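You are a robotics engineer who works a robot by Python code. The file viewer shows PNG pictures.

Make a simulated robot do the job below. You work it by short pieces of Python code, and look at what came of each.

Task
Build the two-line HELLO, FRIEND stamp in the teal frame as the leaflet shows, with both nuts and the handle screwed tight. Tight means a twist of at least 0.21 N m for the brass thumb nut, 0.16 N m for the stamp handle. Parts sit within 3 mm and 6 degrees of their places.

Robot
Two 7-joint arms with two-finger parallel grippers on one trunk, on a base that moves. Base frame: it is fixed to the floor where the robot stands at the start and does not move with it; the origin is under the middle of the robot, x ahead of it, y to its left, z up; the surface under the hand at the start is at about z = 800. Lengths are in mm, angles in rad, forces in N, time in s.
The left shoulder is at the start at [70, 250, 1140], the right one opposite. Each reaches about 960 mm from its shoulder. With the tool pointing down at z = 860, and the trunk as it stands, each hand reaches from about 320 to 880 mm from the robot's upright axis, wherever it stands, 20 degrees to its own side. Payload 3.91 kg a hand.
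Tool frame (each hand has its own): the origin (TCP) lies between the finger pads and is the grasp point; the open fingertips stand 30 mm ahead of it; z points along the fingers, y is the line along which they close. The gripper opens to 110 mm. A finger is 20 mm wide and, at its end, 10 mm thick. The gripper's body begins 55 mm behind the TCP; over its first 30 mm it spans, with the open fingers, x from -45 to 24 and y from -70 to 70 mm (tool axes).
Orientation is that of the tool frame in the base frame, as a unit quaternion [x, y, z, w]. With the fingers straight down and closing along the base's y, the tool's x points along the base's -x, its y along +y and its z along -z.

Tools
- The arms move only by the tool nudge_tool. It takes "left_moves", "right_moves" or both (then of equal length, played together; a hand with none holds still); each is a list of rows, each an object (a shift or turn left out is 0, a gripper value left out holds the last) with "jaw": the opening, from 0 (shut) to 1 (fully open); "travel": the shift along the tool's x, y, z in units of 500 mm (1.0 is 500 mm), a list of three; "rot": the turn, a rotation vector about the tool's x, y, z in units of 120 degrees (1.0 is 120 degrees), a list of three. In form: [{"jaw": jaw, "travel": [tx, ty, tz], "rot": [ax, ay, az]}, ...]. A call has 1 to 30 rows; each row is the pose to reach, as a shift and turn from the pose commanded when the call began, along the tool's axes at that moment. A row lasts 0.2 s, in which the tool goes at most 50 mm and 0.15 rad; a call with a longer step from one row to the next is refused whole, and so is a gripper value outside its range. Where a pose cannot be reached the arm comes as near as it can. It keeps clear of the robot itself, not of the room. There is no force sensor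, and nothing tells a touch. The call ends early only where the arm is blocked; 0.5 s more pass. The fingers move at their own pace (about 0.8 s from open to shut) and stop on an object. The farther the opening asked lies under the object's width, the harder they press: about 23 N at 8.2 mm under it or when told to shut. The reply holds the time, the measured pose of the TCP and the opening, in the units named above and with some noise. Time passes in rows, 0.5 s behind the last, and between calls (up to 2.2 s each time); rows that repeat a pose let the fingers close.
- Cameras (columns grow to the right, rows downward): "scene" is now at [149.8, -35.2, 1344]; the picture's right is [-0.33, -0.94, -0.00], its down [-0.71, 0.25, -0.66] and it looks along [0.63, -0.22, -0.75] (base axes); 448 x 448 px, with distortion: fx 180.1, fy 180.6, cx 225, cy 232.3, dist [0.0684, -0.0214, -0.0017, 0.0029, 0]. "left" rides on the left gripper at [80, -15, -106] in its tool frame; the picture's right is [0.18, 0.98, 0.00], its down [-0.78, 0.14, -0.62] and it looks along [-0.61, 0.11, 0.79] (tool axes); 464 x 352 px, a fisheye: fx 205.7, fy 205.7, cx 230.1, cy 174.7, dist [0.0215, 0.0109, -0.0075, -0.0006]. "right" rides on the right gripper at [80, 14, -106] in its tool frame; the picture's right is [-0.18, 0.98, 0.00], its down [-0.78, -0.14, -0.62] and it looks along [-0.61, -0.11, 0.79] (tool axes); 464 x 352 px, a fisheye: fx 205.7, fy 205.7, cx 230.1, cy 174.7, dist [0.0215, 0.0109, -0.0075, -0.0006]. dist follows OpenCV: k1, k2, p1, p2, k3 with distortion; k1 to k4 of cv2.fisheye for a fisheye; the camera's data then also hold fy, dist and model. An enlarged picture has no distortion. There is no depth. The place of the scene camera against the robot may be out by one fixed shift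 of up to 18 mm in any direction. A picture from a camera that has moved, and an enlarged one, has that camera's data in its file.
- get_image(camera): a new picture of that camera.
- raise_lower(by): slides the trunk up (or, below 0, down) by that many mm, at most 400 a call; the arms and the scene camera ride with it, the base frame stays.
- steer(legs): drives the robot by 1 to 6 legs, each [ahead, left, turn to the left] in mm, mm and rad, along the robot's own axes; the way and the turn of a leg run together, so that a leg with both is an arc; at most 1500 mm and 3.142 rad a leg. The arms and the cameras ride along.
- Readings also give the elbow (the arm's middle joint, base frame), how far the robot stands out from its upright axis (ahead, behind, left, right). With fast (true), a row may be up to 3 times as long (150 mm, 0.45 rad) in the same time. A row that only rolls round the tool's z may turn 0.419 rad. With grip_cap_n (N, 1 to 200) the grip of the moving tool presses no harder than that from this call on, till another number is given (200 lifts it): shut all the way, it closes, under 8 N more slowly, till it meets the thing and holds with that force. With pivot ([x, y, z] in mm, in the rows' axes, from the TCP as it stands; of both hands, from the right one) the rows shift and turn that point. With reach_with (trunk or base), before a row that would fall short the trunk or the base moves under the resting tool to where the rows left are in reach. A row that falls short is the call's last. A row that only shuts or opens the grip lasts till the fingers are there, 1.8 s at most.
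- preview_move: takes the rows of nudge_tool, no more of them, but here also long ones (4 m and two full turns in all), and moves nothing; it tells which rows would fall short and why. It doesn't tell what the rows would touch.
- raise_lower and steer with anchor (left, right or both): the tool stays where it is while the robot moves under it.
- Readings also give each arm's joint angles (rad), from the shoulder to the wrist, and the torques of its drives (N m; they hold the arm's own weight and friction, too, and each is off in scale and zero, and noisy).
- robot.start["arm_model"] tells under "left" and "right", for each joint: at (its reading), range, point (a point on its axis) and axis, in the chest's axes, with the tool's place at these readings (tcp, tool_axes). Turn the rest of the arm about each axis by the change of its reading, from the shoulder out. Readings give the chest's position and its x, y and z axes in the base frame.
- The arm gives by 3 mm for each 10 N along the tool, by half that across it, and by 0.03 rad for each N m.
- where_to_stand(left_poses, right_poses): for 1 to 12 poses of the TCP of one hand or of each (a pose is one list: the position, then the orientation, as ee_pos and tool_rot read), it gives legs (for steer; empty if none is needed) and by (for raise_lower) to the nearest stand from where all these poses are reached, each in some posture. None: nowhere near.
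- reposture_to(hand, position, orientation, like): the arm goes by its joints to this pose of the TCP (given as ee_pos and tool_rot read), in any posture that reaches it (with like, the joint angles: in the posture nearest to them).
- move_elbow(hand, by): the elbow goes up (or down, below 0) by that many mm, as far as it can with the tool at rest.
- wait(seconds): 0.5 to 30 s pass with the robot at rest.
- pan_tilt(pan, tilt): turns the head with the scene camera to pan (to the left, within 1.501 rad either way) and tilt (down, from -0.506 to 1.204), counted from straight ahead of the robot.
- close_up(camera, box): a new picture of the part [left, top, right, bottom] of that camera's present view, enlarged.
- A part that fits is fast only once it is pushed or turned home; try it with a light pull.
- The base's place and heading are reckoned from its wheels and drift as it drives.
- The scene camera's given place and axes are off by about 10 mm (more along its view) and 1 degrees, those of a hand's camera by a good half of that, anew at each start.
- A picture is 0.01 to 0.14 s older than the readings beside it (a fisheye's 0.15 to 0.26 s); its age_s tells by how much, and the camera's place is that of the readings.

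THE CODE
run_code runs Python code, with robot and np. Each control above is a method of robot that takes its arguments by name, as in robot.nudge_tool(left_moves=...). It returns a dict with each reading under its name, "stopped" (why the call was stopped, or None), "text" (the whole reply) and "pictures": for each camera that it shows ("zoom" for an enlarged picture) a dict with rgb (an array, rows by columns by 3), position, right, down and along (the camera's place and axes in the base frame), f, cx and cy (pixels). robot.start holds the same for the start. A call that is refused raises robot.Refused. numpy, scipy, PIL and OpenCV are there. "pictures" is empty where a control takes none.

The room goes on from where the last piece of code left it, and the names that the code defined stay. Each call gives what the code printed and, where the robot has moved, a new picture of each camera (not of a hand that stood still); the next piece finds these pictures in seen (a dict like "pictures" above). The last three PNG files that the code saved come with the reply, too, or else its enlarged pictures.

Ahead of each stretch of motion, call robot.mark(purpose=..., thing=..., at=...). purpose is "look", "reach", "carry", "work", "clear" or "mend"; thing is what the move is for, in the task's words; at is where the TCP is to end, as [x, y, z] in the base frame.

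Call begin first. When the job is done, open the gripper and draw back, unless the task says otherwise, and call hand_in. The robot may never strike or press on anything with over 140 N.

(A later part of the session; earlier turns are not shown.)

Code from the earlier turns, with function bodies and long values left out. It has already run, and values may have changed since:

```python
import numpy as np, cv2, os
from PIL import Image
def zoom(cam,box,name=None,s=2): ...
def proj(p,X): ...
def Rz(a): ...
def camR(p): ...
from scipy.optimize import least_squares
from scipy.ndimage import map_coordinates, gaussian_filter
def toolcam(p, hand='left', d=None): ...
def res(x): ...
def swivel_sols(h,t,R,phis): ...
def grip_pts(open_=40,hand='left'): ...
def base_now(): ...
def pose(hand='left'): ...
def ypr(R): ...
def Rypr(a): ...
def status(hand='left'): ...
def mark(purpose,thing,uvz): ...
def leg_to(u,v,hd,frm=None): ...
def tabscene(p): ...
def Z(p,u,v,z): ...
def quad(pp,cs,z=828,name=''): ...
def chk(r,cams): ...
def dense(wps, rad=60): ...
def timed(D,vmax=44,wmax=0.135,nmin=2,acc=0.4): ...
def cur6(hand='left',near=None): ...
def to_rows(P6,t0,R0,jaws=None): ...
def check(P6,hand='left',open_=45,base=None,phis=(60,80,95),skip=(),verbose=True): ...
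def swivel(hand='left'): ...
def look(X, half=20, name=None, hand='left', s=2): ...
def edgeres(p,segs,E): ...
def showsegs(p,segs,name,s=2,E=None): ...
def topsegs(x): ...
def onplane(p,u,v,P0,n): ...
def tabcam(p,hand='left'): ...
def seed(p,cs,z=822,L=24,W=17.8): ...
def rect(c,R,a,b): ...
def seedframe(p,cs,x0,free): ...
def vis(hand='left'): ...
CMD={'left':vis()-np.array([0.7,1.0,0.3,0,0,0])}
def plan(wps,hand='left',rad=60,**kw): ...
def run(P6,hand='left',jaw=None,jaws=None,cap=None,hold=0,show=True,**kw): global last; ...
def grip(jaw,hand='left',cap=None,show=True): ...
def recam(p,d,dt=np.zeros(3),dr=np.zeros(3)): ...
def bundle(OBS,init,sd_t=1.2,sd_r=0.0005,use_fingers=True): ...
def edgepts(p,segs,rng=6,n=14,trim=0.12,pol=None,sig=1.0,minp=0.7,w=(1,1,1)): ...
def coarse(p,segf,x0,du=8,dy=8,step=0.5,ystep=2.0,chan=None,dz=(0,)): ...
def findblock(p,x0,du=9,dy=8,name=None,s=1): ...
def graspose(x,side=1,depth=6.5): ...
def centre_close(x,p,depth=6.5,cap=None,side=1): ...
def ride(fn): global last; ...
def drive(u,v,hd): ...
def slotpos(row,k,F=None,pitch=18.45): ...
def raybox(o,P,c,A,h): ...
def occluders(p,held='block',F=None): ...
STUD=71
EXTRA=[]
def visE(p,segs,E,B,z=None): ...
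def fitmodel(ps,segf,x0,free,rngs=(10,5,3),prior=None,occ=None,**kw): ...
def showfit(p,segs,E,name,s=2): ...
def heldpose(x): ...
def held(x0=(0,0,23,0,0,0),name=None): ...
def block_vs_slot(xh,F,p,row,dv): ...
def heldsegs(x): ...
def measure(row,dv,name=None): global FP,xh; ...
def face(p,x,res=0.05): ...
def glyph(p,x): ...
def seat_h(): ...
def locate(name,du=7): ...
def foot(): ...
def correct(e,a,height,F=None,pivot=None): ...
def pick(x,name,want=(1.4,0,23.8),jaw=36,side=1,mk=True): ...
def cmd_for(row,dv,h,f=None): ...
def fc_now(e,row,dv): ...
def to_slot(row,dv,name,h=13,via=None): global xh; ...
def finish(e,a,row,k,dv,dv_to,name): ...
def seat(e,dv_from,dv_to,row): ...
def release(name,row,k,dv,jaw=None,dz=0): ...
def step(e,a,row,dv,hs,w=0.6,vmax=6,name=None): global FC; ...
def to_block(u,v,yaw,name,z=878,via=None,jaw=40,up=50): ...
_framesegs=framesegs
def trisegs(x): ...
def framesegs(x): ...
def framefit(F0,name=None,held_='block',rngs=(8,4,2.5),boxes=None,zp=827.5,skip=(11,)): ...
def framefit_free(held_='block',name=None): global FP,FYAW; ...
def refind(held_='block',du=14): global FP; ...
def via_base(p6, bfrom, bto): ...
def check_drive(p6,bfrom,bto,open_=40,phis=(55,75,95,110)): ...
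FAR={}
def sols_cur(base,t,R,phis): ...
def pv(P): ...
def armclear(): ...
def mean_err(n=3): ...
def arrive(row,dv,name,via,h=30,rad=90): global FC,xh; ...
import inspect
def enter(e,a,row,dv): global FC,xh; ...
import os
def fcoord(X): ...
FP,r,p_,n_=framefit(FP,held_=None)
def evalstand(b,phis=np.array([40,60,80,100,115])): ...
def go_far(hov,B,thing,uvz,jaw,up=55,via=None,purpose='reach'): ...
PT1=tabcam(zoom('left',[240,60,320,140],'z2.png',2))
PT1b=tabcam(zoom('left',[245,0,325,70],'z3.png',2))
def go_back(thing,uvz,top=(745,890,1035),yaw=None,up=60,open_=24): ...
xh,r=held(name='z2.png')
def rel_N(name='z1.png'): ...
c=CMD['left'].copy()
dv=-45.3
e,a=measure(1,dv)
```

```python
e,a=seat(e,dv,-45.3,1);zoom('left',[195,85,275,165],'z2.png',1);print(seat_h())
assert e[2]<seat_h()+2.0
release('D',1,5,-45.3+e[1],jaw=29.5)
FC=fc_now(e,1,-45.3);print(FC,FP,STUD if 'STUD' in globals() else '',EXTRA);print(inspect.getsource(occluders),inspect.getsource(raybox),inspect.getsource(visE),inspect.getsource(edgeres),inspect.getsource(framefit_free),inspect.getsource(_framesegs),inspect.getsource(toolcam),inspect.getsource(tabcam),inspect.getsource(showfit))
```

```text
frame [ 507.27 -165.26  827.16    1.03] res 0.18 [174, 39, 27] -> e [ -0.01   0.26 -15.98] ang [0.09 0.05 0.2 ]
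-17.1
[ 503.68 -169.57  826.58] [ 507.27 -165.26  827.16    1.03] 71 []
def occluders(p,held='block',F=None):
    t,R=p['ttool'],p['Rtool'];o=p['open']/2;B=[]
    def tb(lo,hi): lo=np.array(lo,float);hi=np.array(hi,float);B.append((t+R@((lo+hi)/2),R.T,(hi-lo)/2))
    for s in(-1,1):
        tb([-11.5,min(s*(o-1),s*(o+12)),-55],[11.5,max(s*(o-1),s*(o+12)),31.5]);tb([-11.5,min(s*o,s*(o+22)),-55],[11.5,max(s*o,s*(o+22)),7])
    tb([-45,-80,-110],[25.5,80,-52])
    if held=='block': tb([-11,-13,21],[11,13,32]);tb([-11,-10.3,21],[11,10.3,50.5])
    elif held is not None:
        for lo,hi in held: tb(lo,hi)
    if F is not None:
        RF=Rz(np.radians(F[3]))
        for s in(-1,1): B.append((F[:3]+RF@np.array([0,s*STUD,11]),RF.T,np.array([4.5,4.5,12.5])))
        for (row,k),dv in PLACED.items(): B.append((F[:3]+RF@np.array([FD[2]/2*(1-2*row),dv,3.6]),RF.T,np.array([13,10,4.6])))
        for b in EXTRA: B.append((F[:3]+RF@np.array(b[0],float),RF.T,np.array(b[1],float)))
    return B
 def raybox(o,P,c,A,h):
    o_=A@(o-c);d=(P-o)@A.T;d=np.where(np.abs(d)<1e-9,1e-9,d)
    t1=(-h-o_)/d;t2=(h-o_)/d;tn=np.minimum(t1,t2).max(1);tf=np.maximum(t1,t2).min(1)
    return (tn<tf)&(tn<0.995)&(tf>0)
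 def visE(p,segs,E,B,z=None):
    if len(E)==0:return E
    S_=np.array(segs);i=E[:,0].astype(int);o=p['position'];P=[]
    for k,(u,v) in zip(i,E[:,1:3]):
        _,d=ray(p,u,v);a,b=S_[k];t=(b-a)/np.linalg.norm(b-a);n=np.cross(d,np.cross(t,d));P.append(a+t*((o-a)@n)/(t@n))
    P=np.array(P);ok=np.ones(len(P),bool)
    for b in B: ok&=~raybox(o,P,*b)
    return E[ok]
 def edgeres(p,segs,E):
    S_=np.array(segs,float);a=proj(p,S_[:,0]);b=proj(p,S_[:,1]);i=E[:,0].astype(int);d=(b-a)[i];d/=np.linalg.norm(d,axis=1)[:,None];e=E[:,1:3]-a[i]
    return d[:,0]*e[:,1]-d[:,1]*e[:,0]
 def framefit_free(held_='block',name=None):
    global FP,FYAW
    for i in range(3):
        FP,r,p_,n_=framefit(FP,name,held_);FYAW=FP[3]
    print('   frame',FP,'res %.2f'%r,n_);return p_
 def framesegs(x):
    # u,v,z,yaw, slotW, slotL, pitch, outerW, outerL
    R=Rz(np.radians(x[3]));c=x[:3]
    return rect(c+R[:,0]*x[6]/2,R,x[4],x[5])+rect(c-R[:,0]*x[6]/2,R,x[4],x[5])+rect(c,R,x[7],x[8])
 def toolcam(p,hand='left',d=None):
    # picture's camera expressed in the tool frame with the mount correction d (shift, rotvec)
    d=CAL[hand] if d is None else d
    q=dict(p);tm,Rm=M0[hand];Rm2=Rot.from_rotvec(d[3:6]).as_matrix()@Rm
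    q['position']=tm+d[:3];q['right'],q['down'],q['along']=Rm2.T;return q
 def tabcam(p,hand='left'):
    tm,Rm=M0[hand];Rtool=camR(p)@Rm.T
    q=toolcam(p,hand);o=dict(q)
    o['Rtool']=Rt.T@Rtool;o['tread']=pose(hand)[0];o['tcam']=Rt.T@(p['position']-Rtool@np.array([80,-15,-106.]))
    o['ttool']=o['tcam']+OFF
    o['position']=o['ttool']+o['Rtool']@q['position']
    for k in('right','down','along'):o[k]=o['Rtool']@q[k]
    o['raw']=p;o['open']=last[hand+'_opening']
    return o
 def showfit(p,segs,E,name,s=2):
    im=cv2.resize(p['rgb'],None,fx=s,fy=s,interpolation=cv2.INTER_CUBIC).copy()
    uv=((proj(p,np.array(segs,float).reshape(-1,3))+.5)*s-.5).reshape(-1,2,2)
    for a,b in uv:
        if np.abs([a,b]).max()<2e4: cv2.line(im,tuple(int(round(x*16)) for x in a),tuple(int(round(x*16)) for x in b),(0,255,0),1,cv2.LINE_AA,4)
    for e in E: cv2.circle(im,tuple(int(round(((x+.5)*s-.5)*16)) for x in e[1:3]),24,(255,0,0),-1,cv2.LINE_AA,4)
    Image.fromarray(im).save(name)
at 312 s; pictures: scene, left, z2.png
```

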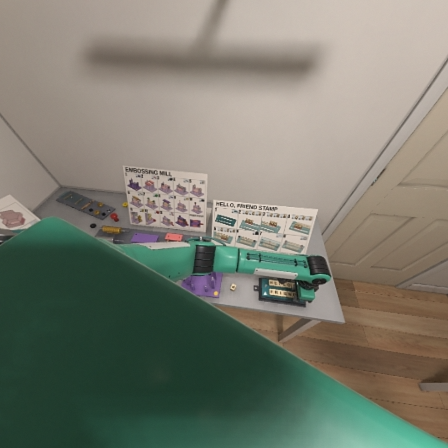

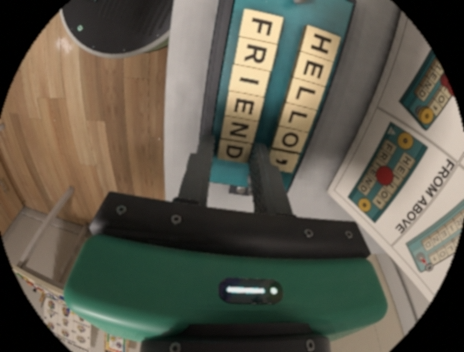

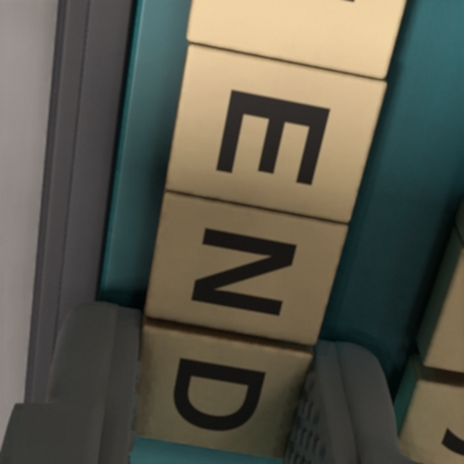

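```python
zoom('left',[330,100,464,234],'z1.png',2)
zoom('right',[325,85,445,205],'z2.png',2)
print([f for f in sorted(os.listdir('pics'))][:20])
```

```text
['000_left.json', '000_left.png', '000_right.json', '000_right.png', '000_scene.json', '000_scene.png', '001_left.json', '001_left.png', '001_right.json', '001_right.png', '001_scene.json', '001_scene.png', '002_zoom.json', '002_zoom.png', '003_zoom.json', '003_zoom.png', '004_zoom.json', '004_zoom.png', '005_zoom.json', '005_zoom.png']
at 312 s; pictures: z1.png, z2.png
```

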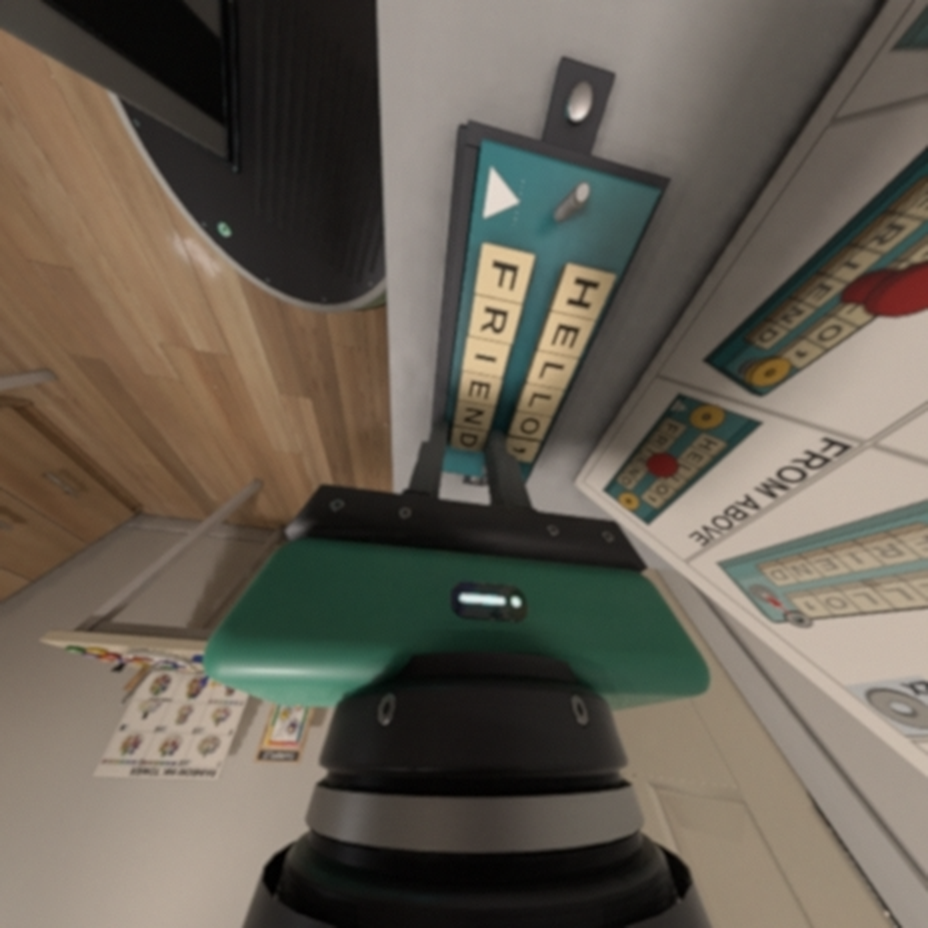

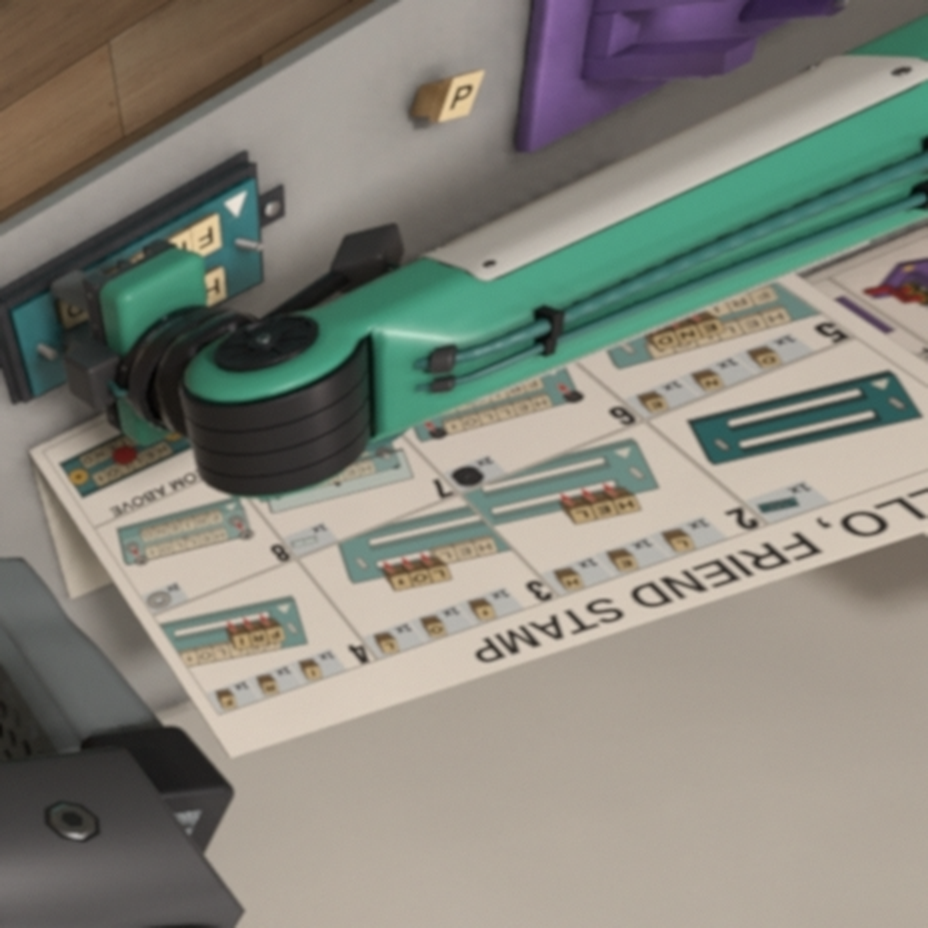

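```python
def find_edges(p,P_,T_,rg,pol=None,w=(1,1,1),sig=1.0,minp=0.25,B=None):
    key=('sm',sig)
    if key not in p: p[key]=gaussian_filter(p['rgb'].astype(float),(sig,sig,0))
    im=p[key];H,Wd=im.shape[:2];w=np.array(w,float);offs=np.arange(-rg-2,rg+2.01,0.5)
    uv=proj(p,P_);t=proj(p,P_+0.05*T_)-uv;t/=np.linalg.norm(t,axis=1)[:,None]+1e-12;nr=np.stack([-t[:,1],t[:,0]],1)
    ok=(uv[:,0]>rg+4)&(uv[:,0]<Wd-rg-4)&(uv[:,1]>rg+4)&(uv[:,1]<H-rg-4)
    for b in (B or []): ok&=~raybox(p['position'],P_,*b)
    out=[]
    for i in np.where(ok)[0]:
        pts=uv[i]+offs[:,None,None]*nr[i]+np.array([-1.5,0,1.5])[None,:,None]*t[i]
        pr=np.stack([map_coordinates(im[...,k],[pts[...,1],pts[...,0]],order=1).mean(1) for k in range(3)],1)
        d=np.gradient(pr,0.5,axis=0);g=np.linalg.norm(d,axis=1);sel=g
        if pol is not None and pol[i]: sel=g*((d@w)*pol[i]>0)
        j=np.argmax(sel*np.exp(-0.5*(offs/rg)**2))
        if j<2 or j>len(offs)-3 or sel[j]<minp: continue
        lo=hi=j
        while lo>0 and g[lo-1]>0.6*g[j] and j-lo<8:lo-=1
        while hi<len(g)-1 and g[hi+1]>0.6*g[j] and hi-j<8:hi+=1
        ww=g[lo:hi+1]-0.55*g[j];o=(ww*offs[lo:hi+1]).sum()/ww.sum()
        out.append((i,*(uv[i]+o*nr[i]),*nr[i]))
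    return np.array(out).reshape(-1,5)
def curvefit(ps,cf,x0,free,rngs=(10,5,3),prior=None,occ=None,name=None,s=2,**kw):
    # cf(x,p)->(points,tangents,polarity)
    ps=ps if isinstance(ps,list) else [ps];x=np.array(x0,float);free=list(free)
    for rg in rngs:
        Es=[]
        for p in ps:
            P_,T_,pol=cf(x,p);Es.append(find_edges(p,P_,T_,rg,pol,B=occ(p,x) if occ else None,**kw))
        def f(y):
            xx=x.copy();xx[free]=y;r=[((proj(p,cf(xx,p)[0][E[:,0].astype(int)])-E[:,1:3])*E[:,3:5]).sum(1) for p,E in zip(ps,Es) if len(E)]
            return np.concatenate(r+([prior(xx)] if prior else []))
        so=least_squares(f,x[free],loss='cauchy' if rg<6 else 'soft_l1',f_scale=0.5);x[free]=so.x
    if name: showcurve(ps,cf,x,Es,name,s)
    return x,float(np.median(np.abs(so.fun))),[len(E) for E in Es]
def showcurve(ps,cf,x,Es,name,s=2,gam=0.65):
    ims=[]
    for p,E in zip(ps,Es):
        im=cv2.resize((255*(p['rgb']/255.)**gam).astype(np.uint8),None,fx=s,fy=s,interpolation=cv2.INTER_CUBIC).copy()
        for u in proj(p,cf(x,p)[0]):
            if np.abs(u).max()<5e3: cv2.circle(im,tuple(int(round(((k+.5)*s-.5)*16)) for k in u),20,(0,255,0),-1,cv2.LINE_AA,4)
        for e_ in E: cv2.circle(im,tuple(int(round(((k+.5)*s-.5)*16)) for k in e_[1:3]),12,(255,0,0),-1,cv2.LINE_AA,4)
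        ims.append(im)
    Image.fromarray(np.hstack(ims)).save(name)
def frame_of(n,toward):
    n=np.array(n,float);n/=np.linalg.norm(n);a=np.array(toward,float);a=a-n*(a@n);a/=np.linalg.norm(a);return a,np.cross(n,a),n
def arc(c,a,b,r,t0,t1,n,pol=0):
    th=np.radians(np.linspace(t0,t1,n))[:,None];return c+r*(a*np.cos(th)+b*np.sin(th)),-a*np.sin(th)+b*np.cos(th),np.full(n,pol)
def line(A,B,n,pol=0,trim=0.1):
    A=np.array(A,float);B=np.array(B,float);s=np.linspace(trim,1-trim,n)[:,None];return A+(B-A)*s,np.repeat(((B-A)/np.linalg.norm(B-A))[None],n,0),np.full(n,pol)
def cat(L): return tuple(np.concatenate([l[i] for l in L]) for i in range(3))
def ringcurves(c,n,R_,r_,h,p,pols=(0,0,0,0),front=True):
    # c top centre, n up-normal; pol>0: brighter outside (curves run counter-clockwise seen from above)
    a,b,n=frame_of(n,p['position']-c);L=[arc(c,a,b,R_,100,260,22,pols[0]),arc(c,a,b,r_,0,345,24,pols[1])]
    if front: L.append(arc(c,a,b,R_,-70,70,16,pols[2]))
    if h>0: L.append(arc(c-n*h,a,b,R_,-70,70,18,pols[3]))
    return cat(L)
UP=np.array([0,0,1.])
def ringf(pols,front=True): return lambda x,p:ringcurves(x[:3],UP,x[3],x[4],x[5],p,pols,front)
for nm,px,x0,pol in [('sp1',(293,281),[811,9,3.6,7],(1,1,0,0)),('sp2',(249,815),[811,9,3.6,7],(1,1,0,0)),('w2',(439,783),[805.5,9.3,3.4,0],(-1,1,-1,0))]:
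    c=Z(PT1,*px,x0[0]);x,r,n=curvefit(PT1,ringf(pol),np.r_[c,x0[1:]],(0,1,3,4)+((5,) if x0[3] else ()),rngs=(5,3,2),name='z1.png' if nm=='sp1' else 'z2.png' if nm=='sp2' else None)
    print(nm,x,r,n,FAR[nm])
c=Z(PT1b,506,703,811);print('w1',curvefit(PT1b,ringf((-1,1,-1,0)),np.r_[c,9.3,3.4,0],(0,1,3,4),rngs=(5,3,2),name='z3.png'))
```

```text
sp1 [815.86 902.65 811.     8.92   3.69  13.48] 0.532561761376388 [80] [816.07 903.95 811.  ]
sp2 [797.09 814.73 811.     8.99   3.69   9.3 ] 0.2558576706207366 [80] [797.81 816.94 811.  ]
w2 [832.94 810.29 805.5    9.12   3.36   0.  ] 0.035555035347725125 [62] [833.63 811.48 805.  ]
w1 (array([875.25, 939.27, 811.  ,   9.29,   3.4 ,   0.  ]), 0.06795631695790971, [62])
at 312 s; pictures: z1.png, z2.png, z3.png
```

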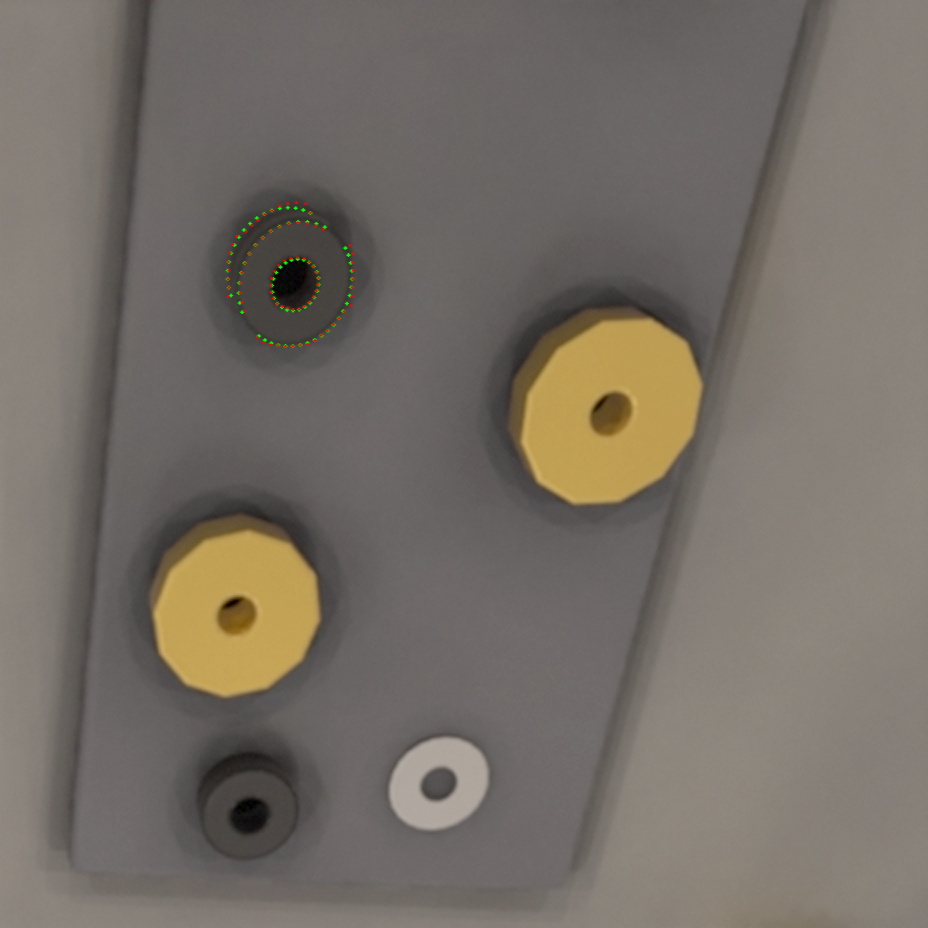

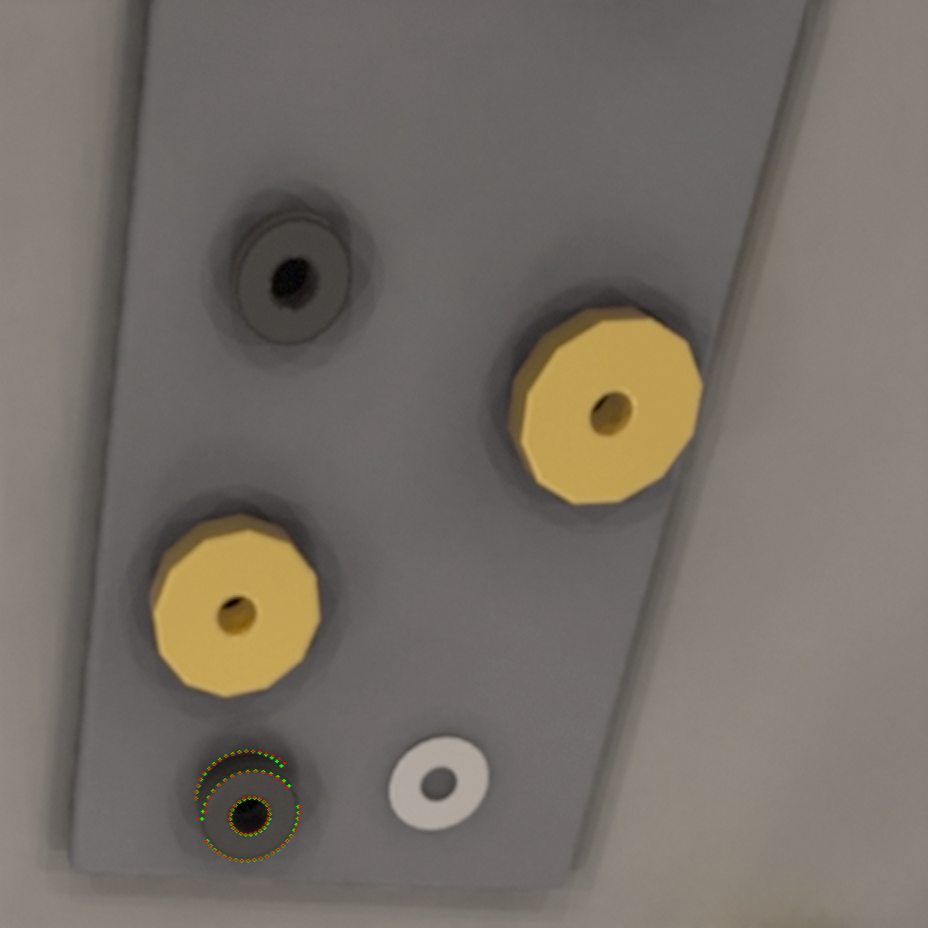

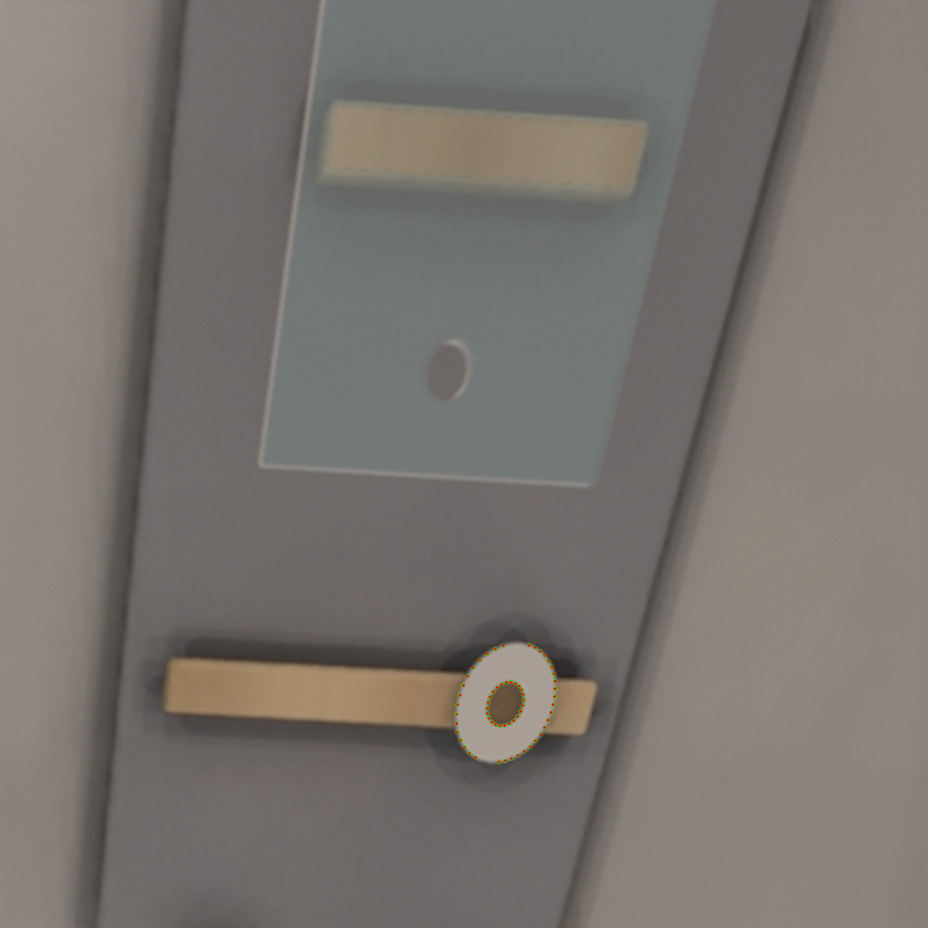

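```python
FAR['sp1']=np.array([816.,903.,812.]);FAR['sp2']=np.array([797.3,815.5,812.])
B3=(300,200,-21)
go_far([812,898,1020,100,0,0],B3,'spacer',(816,903,835),30)
p=look(FAR['sp1'],60,'z1.png')
```

```text
arm clear {60: (187, 'hello'), 80: (187, 'hello'), 95: (187, 'hello')} hand clear (75, 'purple') 
  qmin [-1.19 -0.05 -2.04  1.22  1.05 -1.26 -1.61] qmax [ 5.08  1.44  0.93  2.35  1.51 -1.04  0.4 ]
  drive clear (71, 'pink')
t=318 at [ 561.12  759.94 1012.44  100.42    0.64   -0.13] open 30.1 | vis-cmd [ 7.75  2.97 -7.56 -0.49  0.64 -0.13] read-cmd [ 8.06  3.87 -4.6 ] 
    q [ 0.49  1.77 -1.44  1.26  2.2  -0.79 -1.8 ] tau [ 3.77 22.21  6.85 -4.28  0.03  0.12  0.4 ] chest 1402.9
base [ 301.41  203.8   -21.07 1402.2 ] hand [ 812.39  900.81 1021.79  100.05    0.05   -0.04] None
((np.float64(152.6282168129385), 'wall'), (np.float64(124.87151095013314), 'wall')) 37.0
at 321 s; pictures: scene, right, left, z1.png
```

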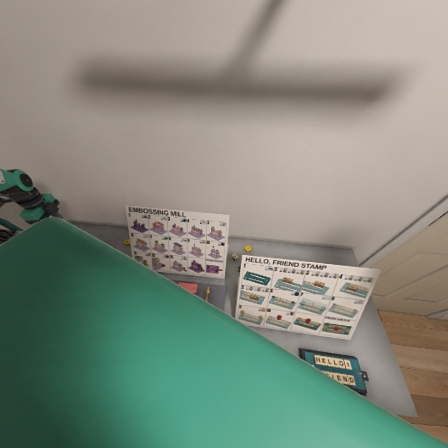

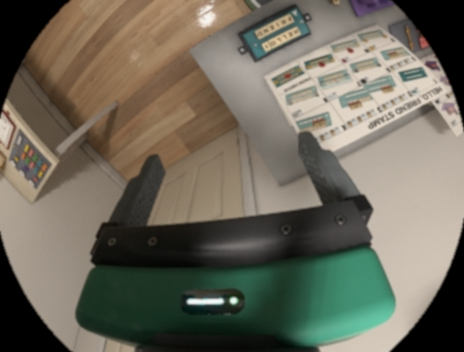

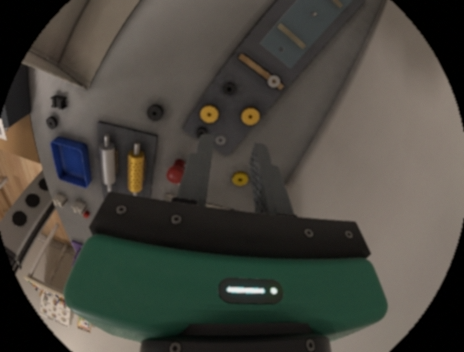

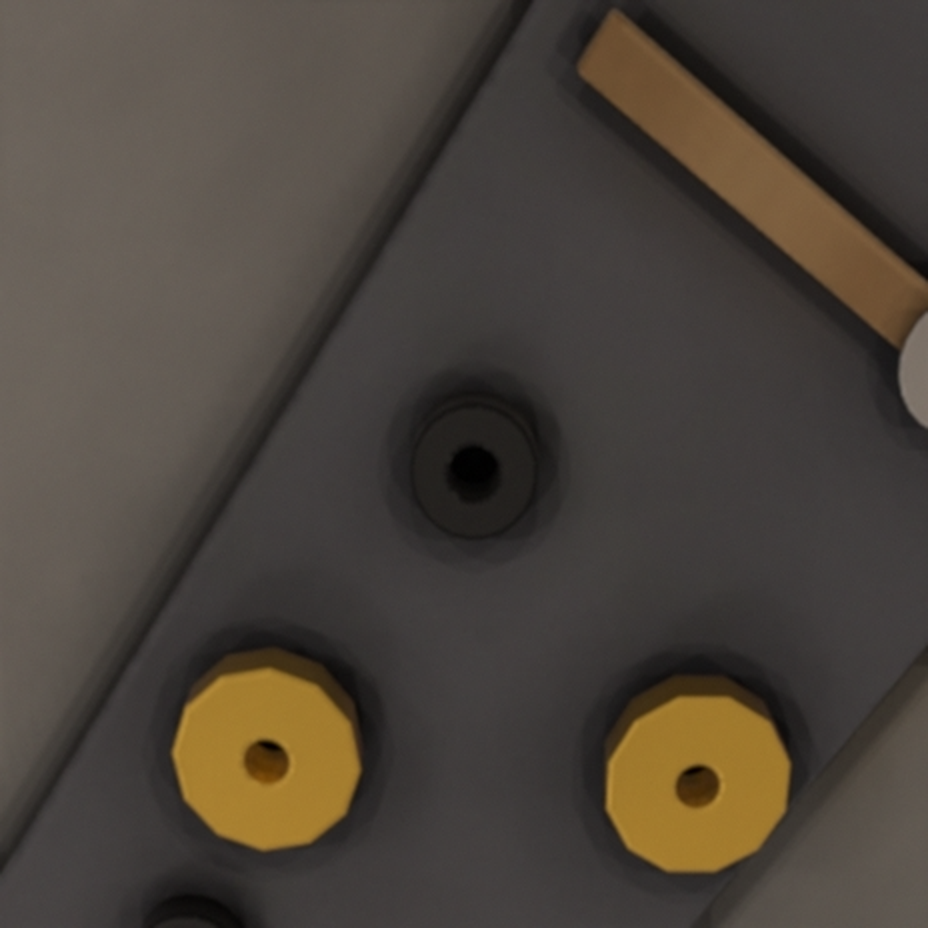

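```python
def resync(da=(0,0,0)):
    v=np.mean([vis() for i in range(2)],0);CMD['left'][:3]=v[:3];CMD['left'][3:]+=da;print('CMD',CMD['left'],'vis',v)
resync((-0.33,0.42,-0.3))
c=Z(p,474,472,812);x,r,n=curvefit(p,ringf((1,1,0,0)),np.r_[c,9,3.6,0],(0,1,3,4),rngs=(5,3,2),name='z1.png');print(x,r,n)
SP=x.copy()
g=np.array([x[0],x[1],835.5,100,0,0]);mark('reach','spacer',g[:3])
P=plan([g+[0,0,60,0,0,0],g+[0,0,42,0,0,0]],rad=20);P=np.vstack([P,[g+[0,0,k,0,0,0] for k in (31,24,22)]])
run(P,hold=2,jaw=30)
p=look(SP[:3],20,'z2.png')
```

```text
CMD [ 820.19  903.65 1014.22   99.72    0.47   -0.34] vis [ 820.19  903.65 1014.22   99.56    0.7    -0.17]
[815.8  907.01 812.     8.86   3.7    0.  ] 0.4304820563862517 [62]
t=323 at [815.26 904.56 855.37  99.99   0.43   0.13] open 30.1 | vis-cmd [-0.55 -2.45 -2.13 -0.01  0.43  0.13] read-cmd [-0.75 -0.98 -0.4 ] 
    q [ 0.39  1.43 -1.53  0.91  2.41 -0.66 -1.99] tau [ 5.99 23.29  3.84 -4.15 -0.21  0.07  0.46] chest 1402.1
at 323 s; pictures: scene, left, z1.png, z2.png
```

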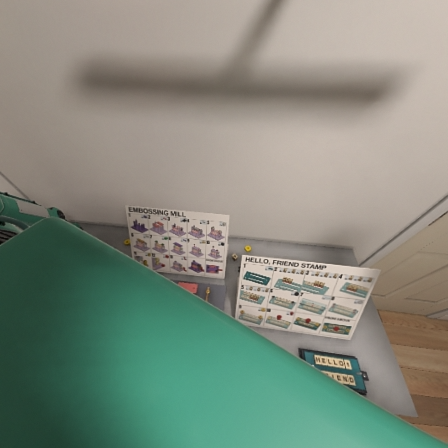

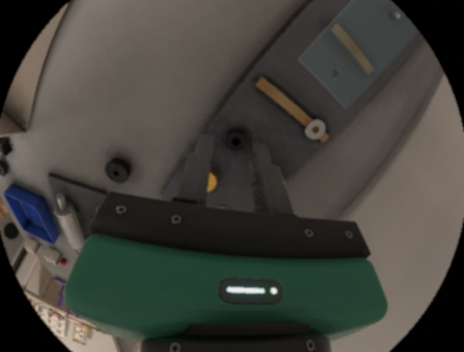

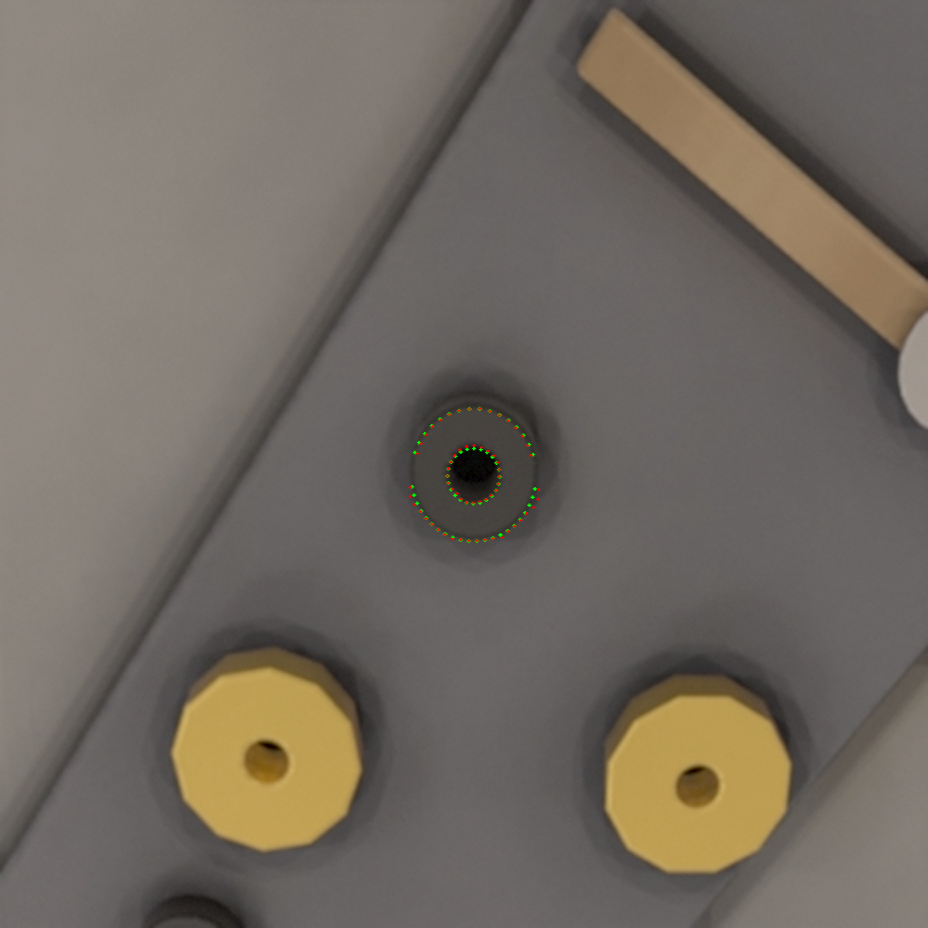

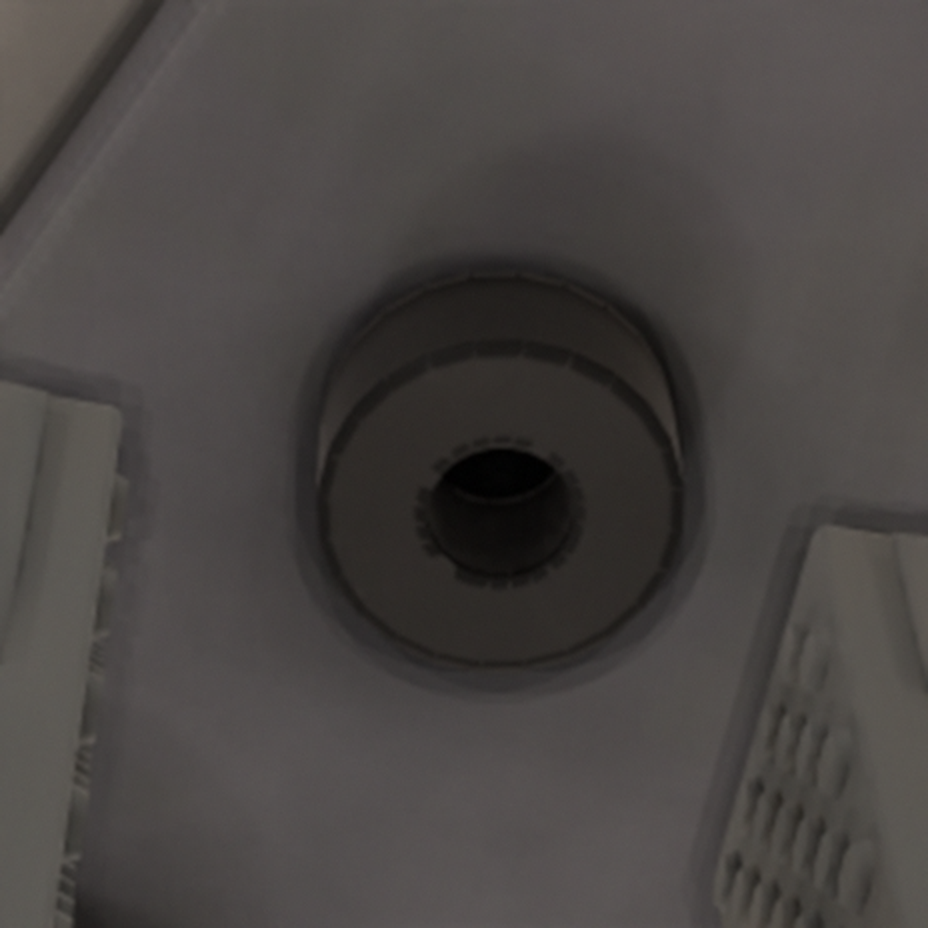

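```python
def spc(x,p,n=None):
    c=x[:3];n=UP if n is None else n;a,b,n=frame_of(n,p['position']-c);R_,r_,h=x[3:6]
    return cat([arc(c,a,b,R_,95,265,26,1),arc(c-n*h,a,b,R_,-75,75,22,1),arc(c,a,b,r_,-50,50,10,1),line(c-b*R_,c-b*R_-n*h,5,0,.25),line(c+b*R_-n*h,c+b*R_,5,0,.25)])
c=Z(p,500,510,812)
x,r,n=curvefit(p,spc,np.r_[c,9,3.6,8],(0,1,3,4,5),rngs=(5,3,2),name='z1.png');print(x,r,n,p['Rtool'].T@(x[:3]-p['ttool']))
x2,r,n=curvefit(p,spc,np.r_[x[:3],9,x[4:]],(0,1,2,4,5),rngs=(5,3,2));print(x2,r,n,p['Rtool'].T@(x2[:3]-p['ttool']))
PS_a=p
PP1=tabcam(zoom('left',[290,0,430,140],'z3.png',2))
```

```text
[818.29 905.93 812.     9.19   3.39   7.01] 0.47334490027035514 [64] [ 1.15  3.33 43.35]
[817.61 907.5  815.16   9.     3.32   6.87] 0.4687825371166474 [64] [ 2.79  2.92 40.18]
at 323 s; pictures: z1.png, z3.png
```

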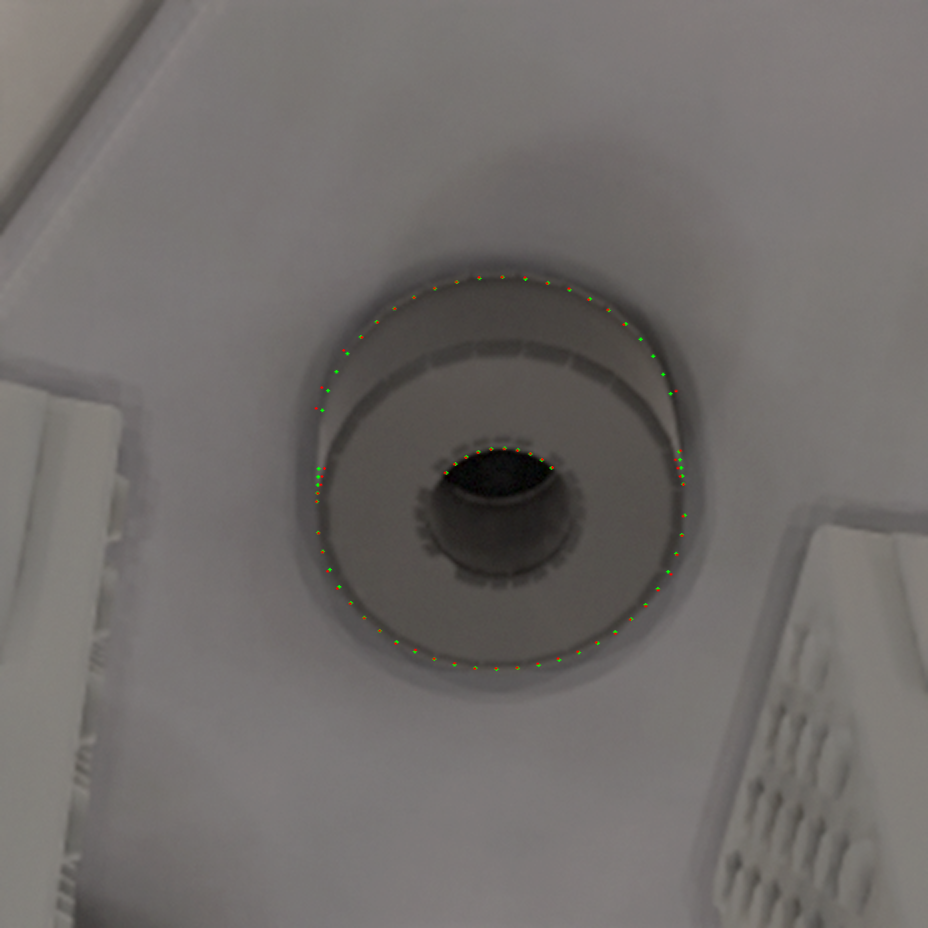

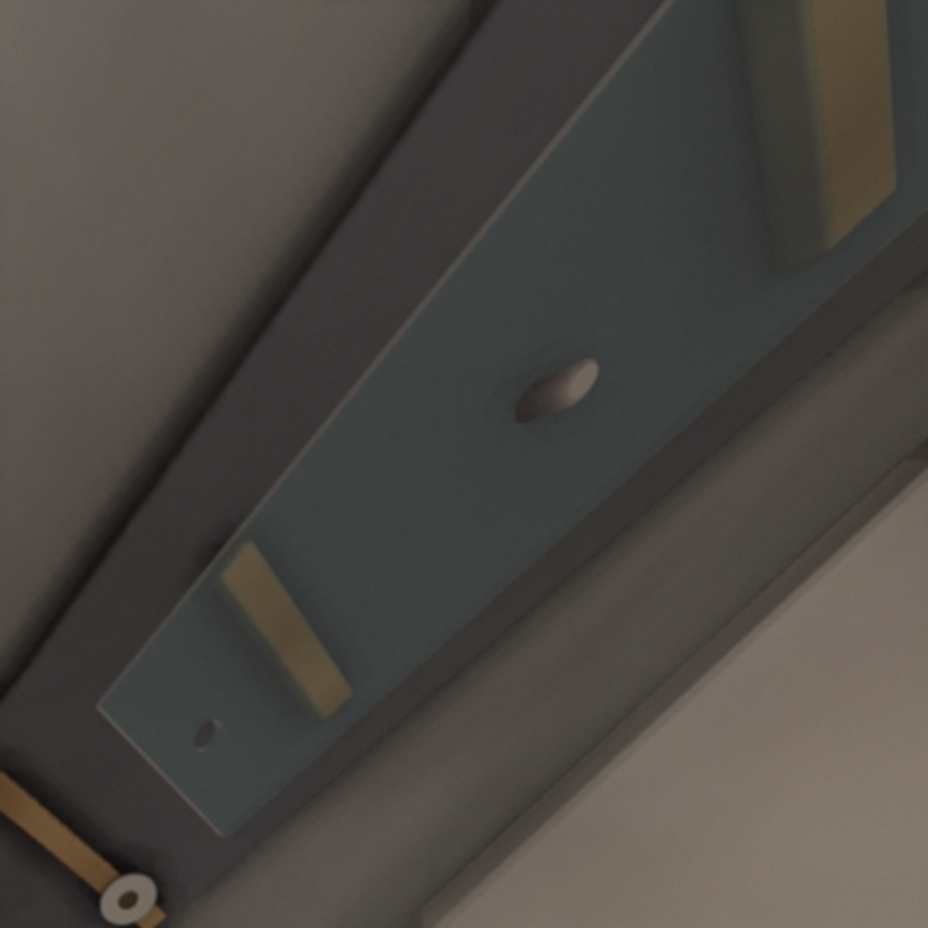

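```python
d=p['Rtool']@np.array([2.0,3.1,41.7-24.2]);c=CMD['left'].copy();c[:3]+=d;c[4]-=0.3
run(plan([c+[0,0,7,0,0,0],c],vmax=8,rad=4),hold=2)
p=look(x2[:3]*0.5+x[:3]*0.5,20,'z2.png')
def tofit(p,X): return p['Rtool'].T@(X[:3]-p['ttool'])
for R_ in (9.0,9.19):
    y,r,n=curvefit(p,spc,np.r_[Z(p,470,490,813.5),R_,3.4,7],(0,1,2,4,5),rngs=(12,5,3,2),name='z1.png');print(y,r,n,tofit(p,y))
```

```text
t=324 at [819.59 909.1  837.75  99.97  -0.15   0.17] open 30.1 | vis-cmd [ 1.1  -0.28 -2.23 -0.03  0.15  0.17] read-cmd [ 0.45 -1.03 -0.28] 
    q [ 0.37  1.37 -1.52  0.83  2.42 -0.67 -2.01] tau [ 5.41 23.04  3.96 -4.18 -0.12  0.09  0.39] chest 1402.1
[818.99 905.53 811.25   9.     3.12   4.56] 0.8428824342711558 [64] [-3.48 -1.13 26.49]
[818.85 906.7  812.66   9.19   2.83   3.51] 0.364304499023386 [67] [-2.3  -1.07 25.09]
at 324 s; pictures: scene, left, z2.png, z1.png
```

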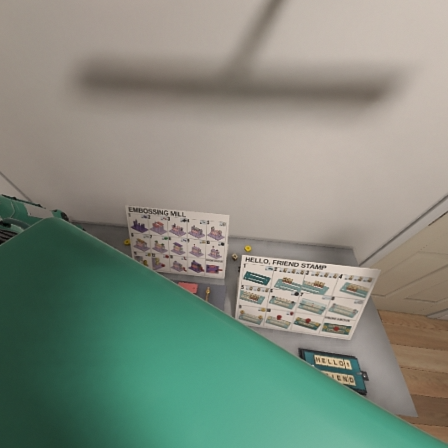

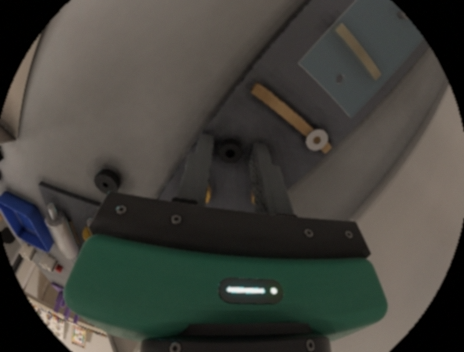

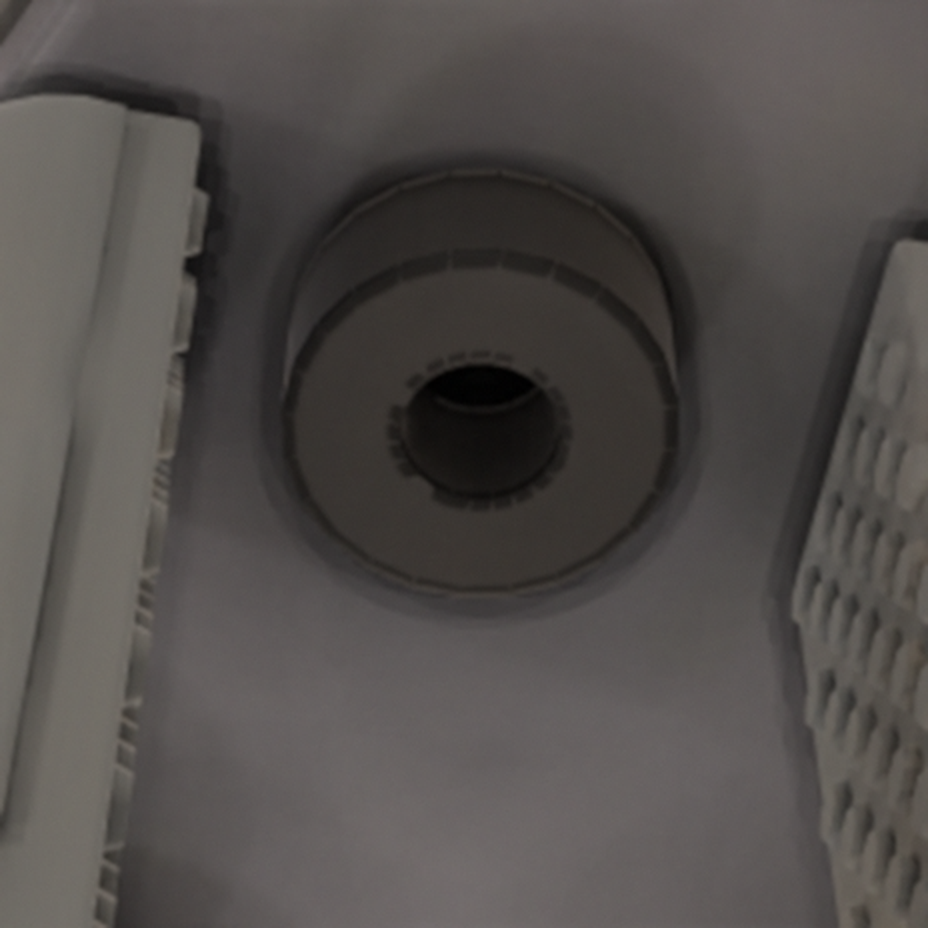

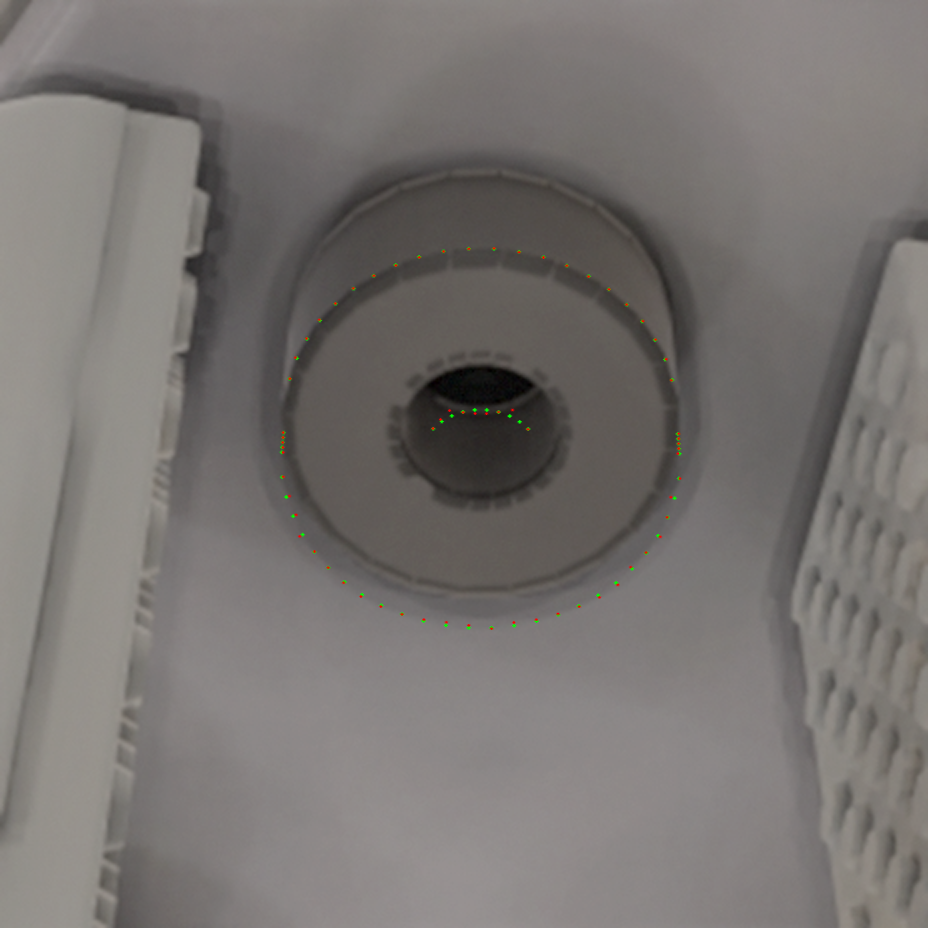

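```python
def coarse_c(p,cf,x0,du=5,step=0.4,dz=(0,),B=None,chan=None,axes=None,sig=1.5):
    f=p['rgb'].astype(float);ch=np.log(f.mean(2)+12) if chan is None else chan(f)
    gy,gx=np.gradient(gaussian_filter(ch,sig));x0=np.array(x0,float);P_,T_,pol=cf(x0,p)
    ok=np.ones(len(P_),bool)
    for b in (B or []): ok&=~raybox(p['position'],P_,*b)
    P_,T_,pol=P_[ok],T_[ok],pol[ok]
    t=proj(p,P_+0.05*T_)-proj(p,P_);t/=np.linalg.norm(t,axis=1)[:,None];nr=np.stack([-t[:,1],t[:,0]],1)
    g=np.arange(-du,du+.01,step);D=np.array([(a,b,c) for a in g for b in g for c in dz])
    uv=proj(p,(P_[None]+D[:,None]).reshape(-1,3));c=[uv[:,1],uv[:,0]]
    v=map_coordinates(gx,c,order=1).reshape(len(D),-1)*nr[:,0]+map_coordinates(gy,c,order=1).reshape(len(D),-1)*nr[:,1]
    v=np.where(pol==0,np.abs(v),v*pol);sc=(np.sign(v)*np.sqrt(np.abs(v))).sum(1);x0[:3]+=D[sc.argmax()];return x0
def spc(x,p,n=None):
    c=x[:3];n=UP if n is None else n;a,b,n=frame_of(n,p['position']-c);R_,r_,h=x[3:6]
    return cat([arc(c,a,b,R_,95,265,26,1),arc(c-n*h,a,b,R_,-75,75,22,1),arc(c,a,b,r_,-50,50,12,1),arc(c,a,b,R_,-70,70,20,1),arc(c+n*.4,a,b,R_-.45,-180,170,36,-1)])
for pp in (PS_a,p):
  for R_ in (9.0,9.19):
    y=coarse_c(pp,spc,np.r_[818.3,906.5,813,R_,3.4,7])
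    y,r,n=curvefit(pp,spc,y,(0,1,2,4,5),rngs=(4,3,2),name='z1.png');print(y,r,n,tofit(pp,y))
```

```text
[818.17 906.23 812.75   9.     3.45   7.52] 0.677079580456335 [109] [ 1.46  3.26 42.6 ]
[818.44 905.58 811.24   9.19   3.38   7.1 ] 0.6085388253952794 [112] [ 0.78  3.42 44.12]
[817.91 909.27 813.99   9.     3.26   6.95] 0.6198786551221651 [111] [ 0.4  -1.55 23.76]
[818.49 907.67 811.15   9.19   3.32   7.09] 0.588536093028188 [111] [-1.29 -1.24 26.59]
at 324 s; pictures: z1.png
```

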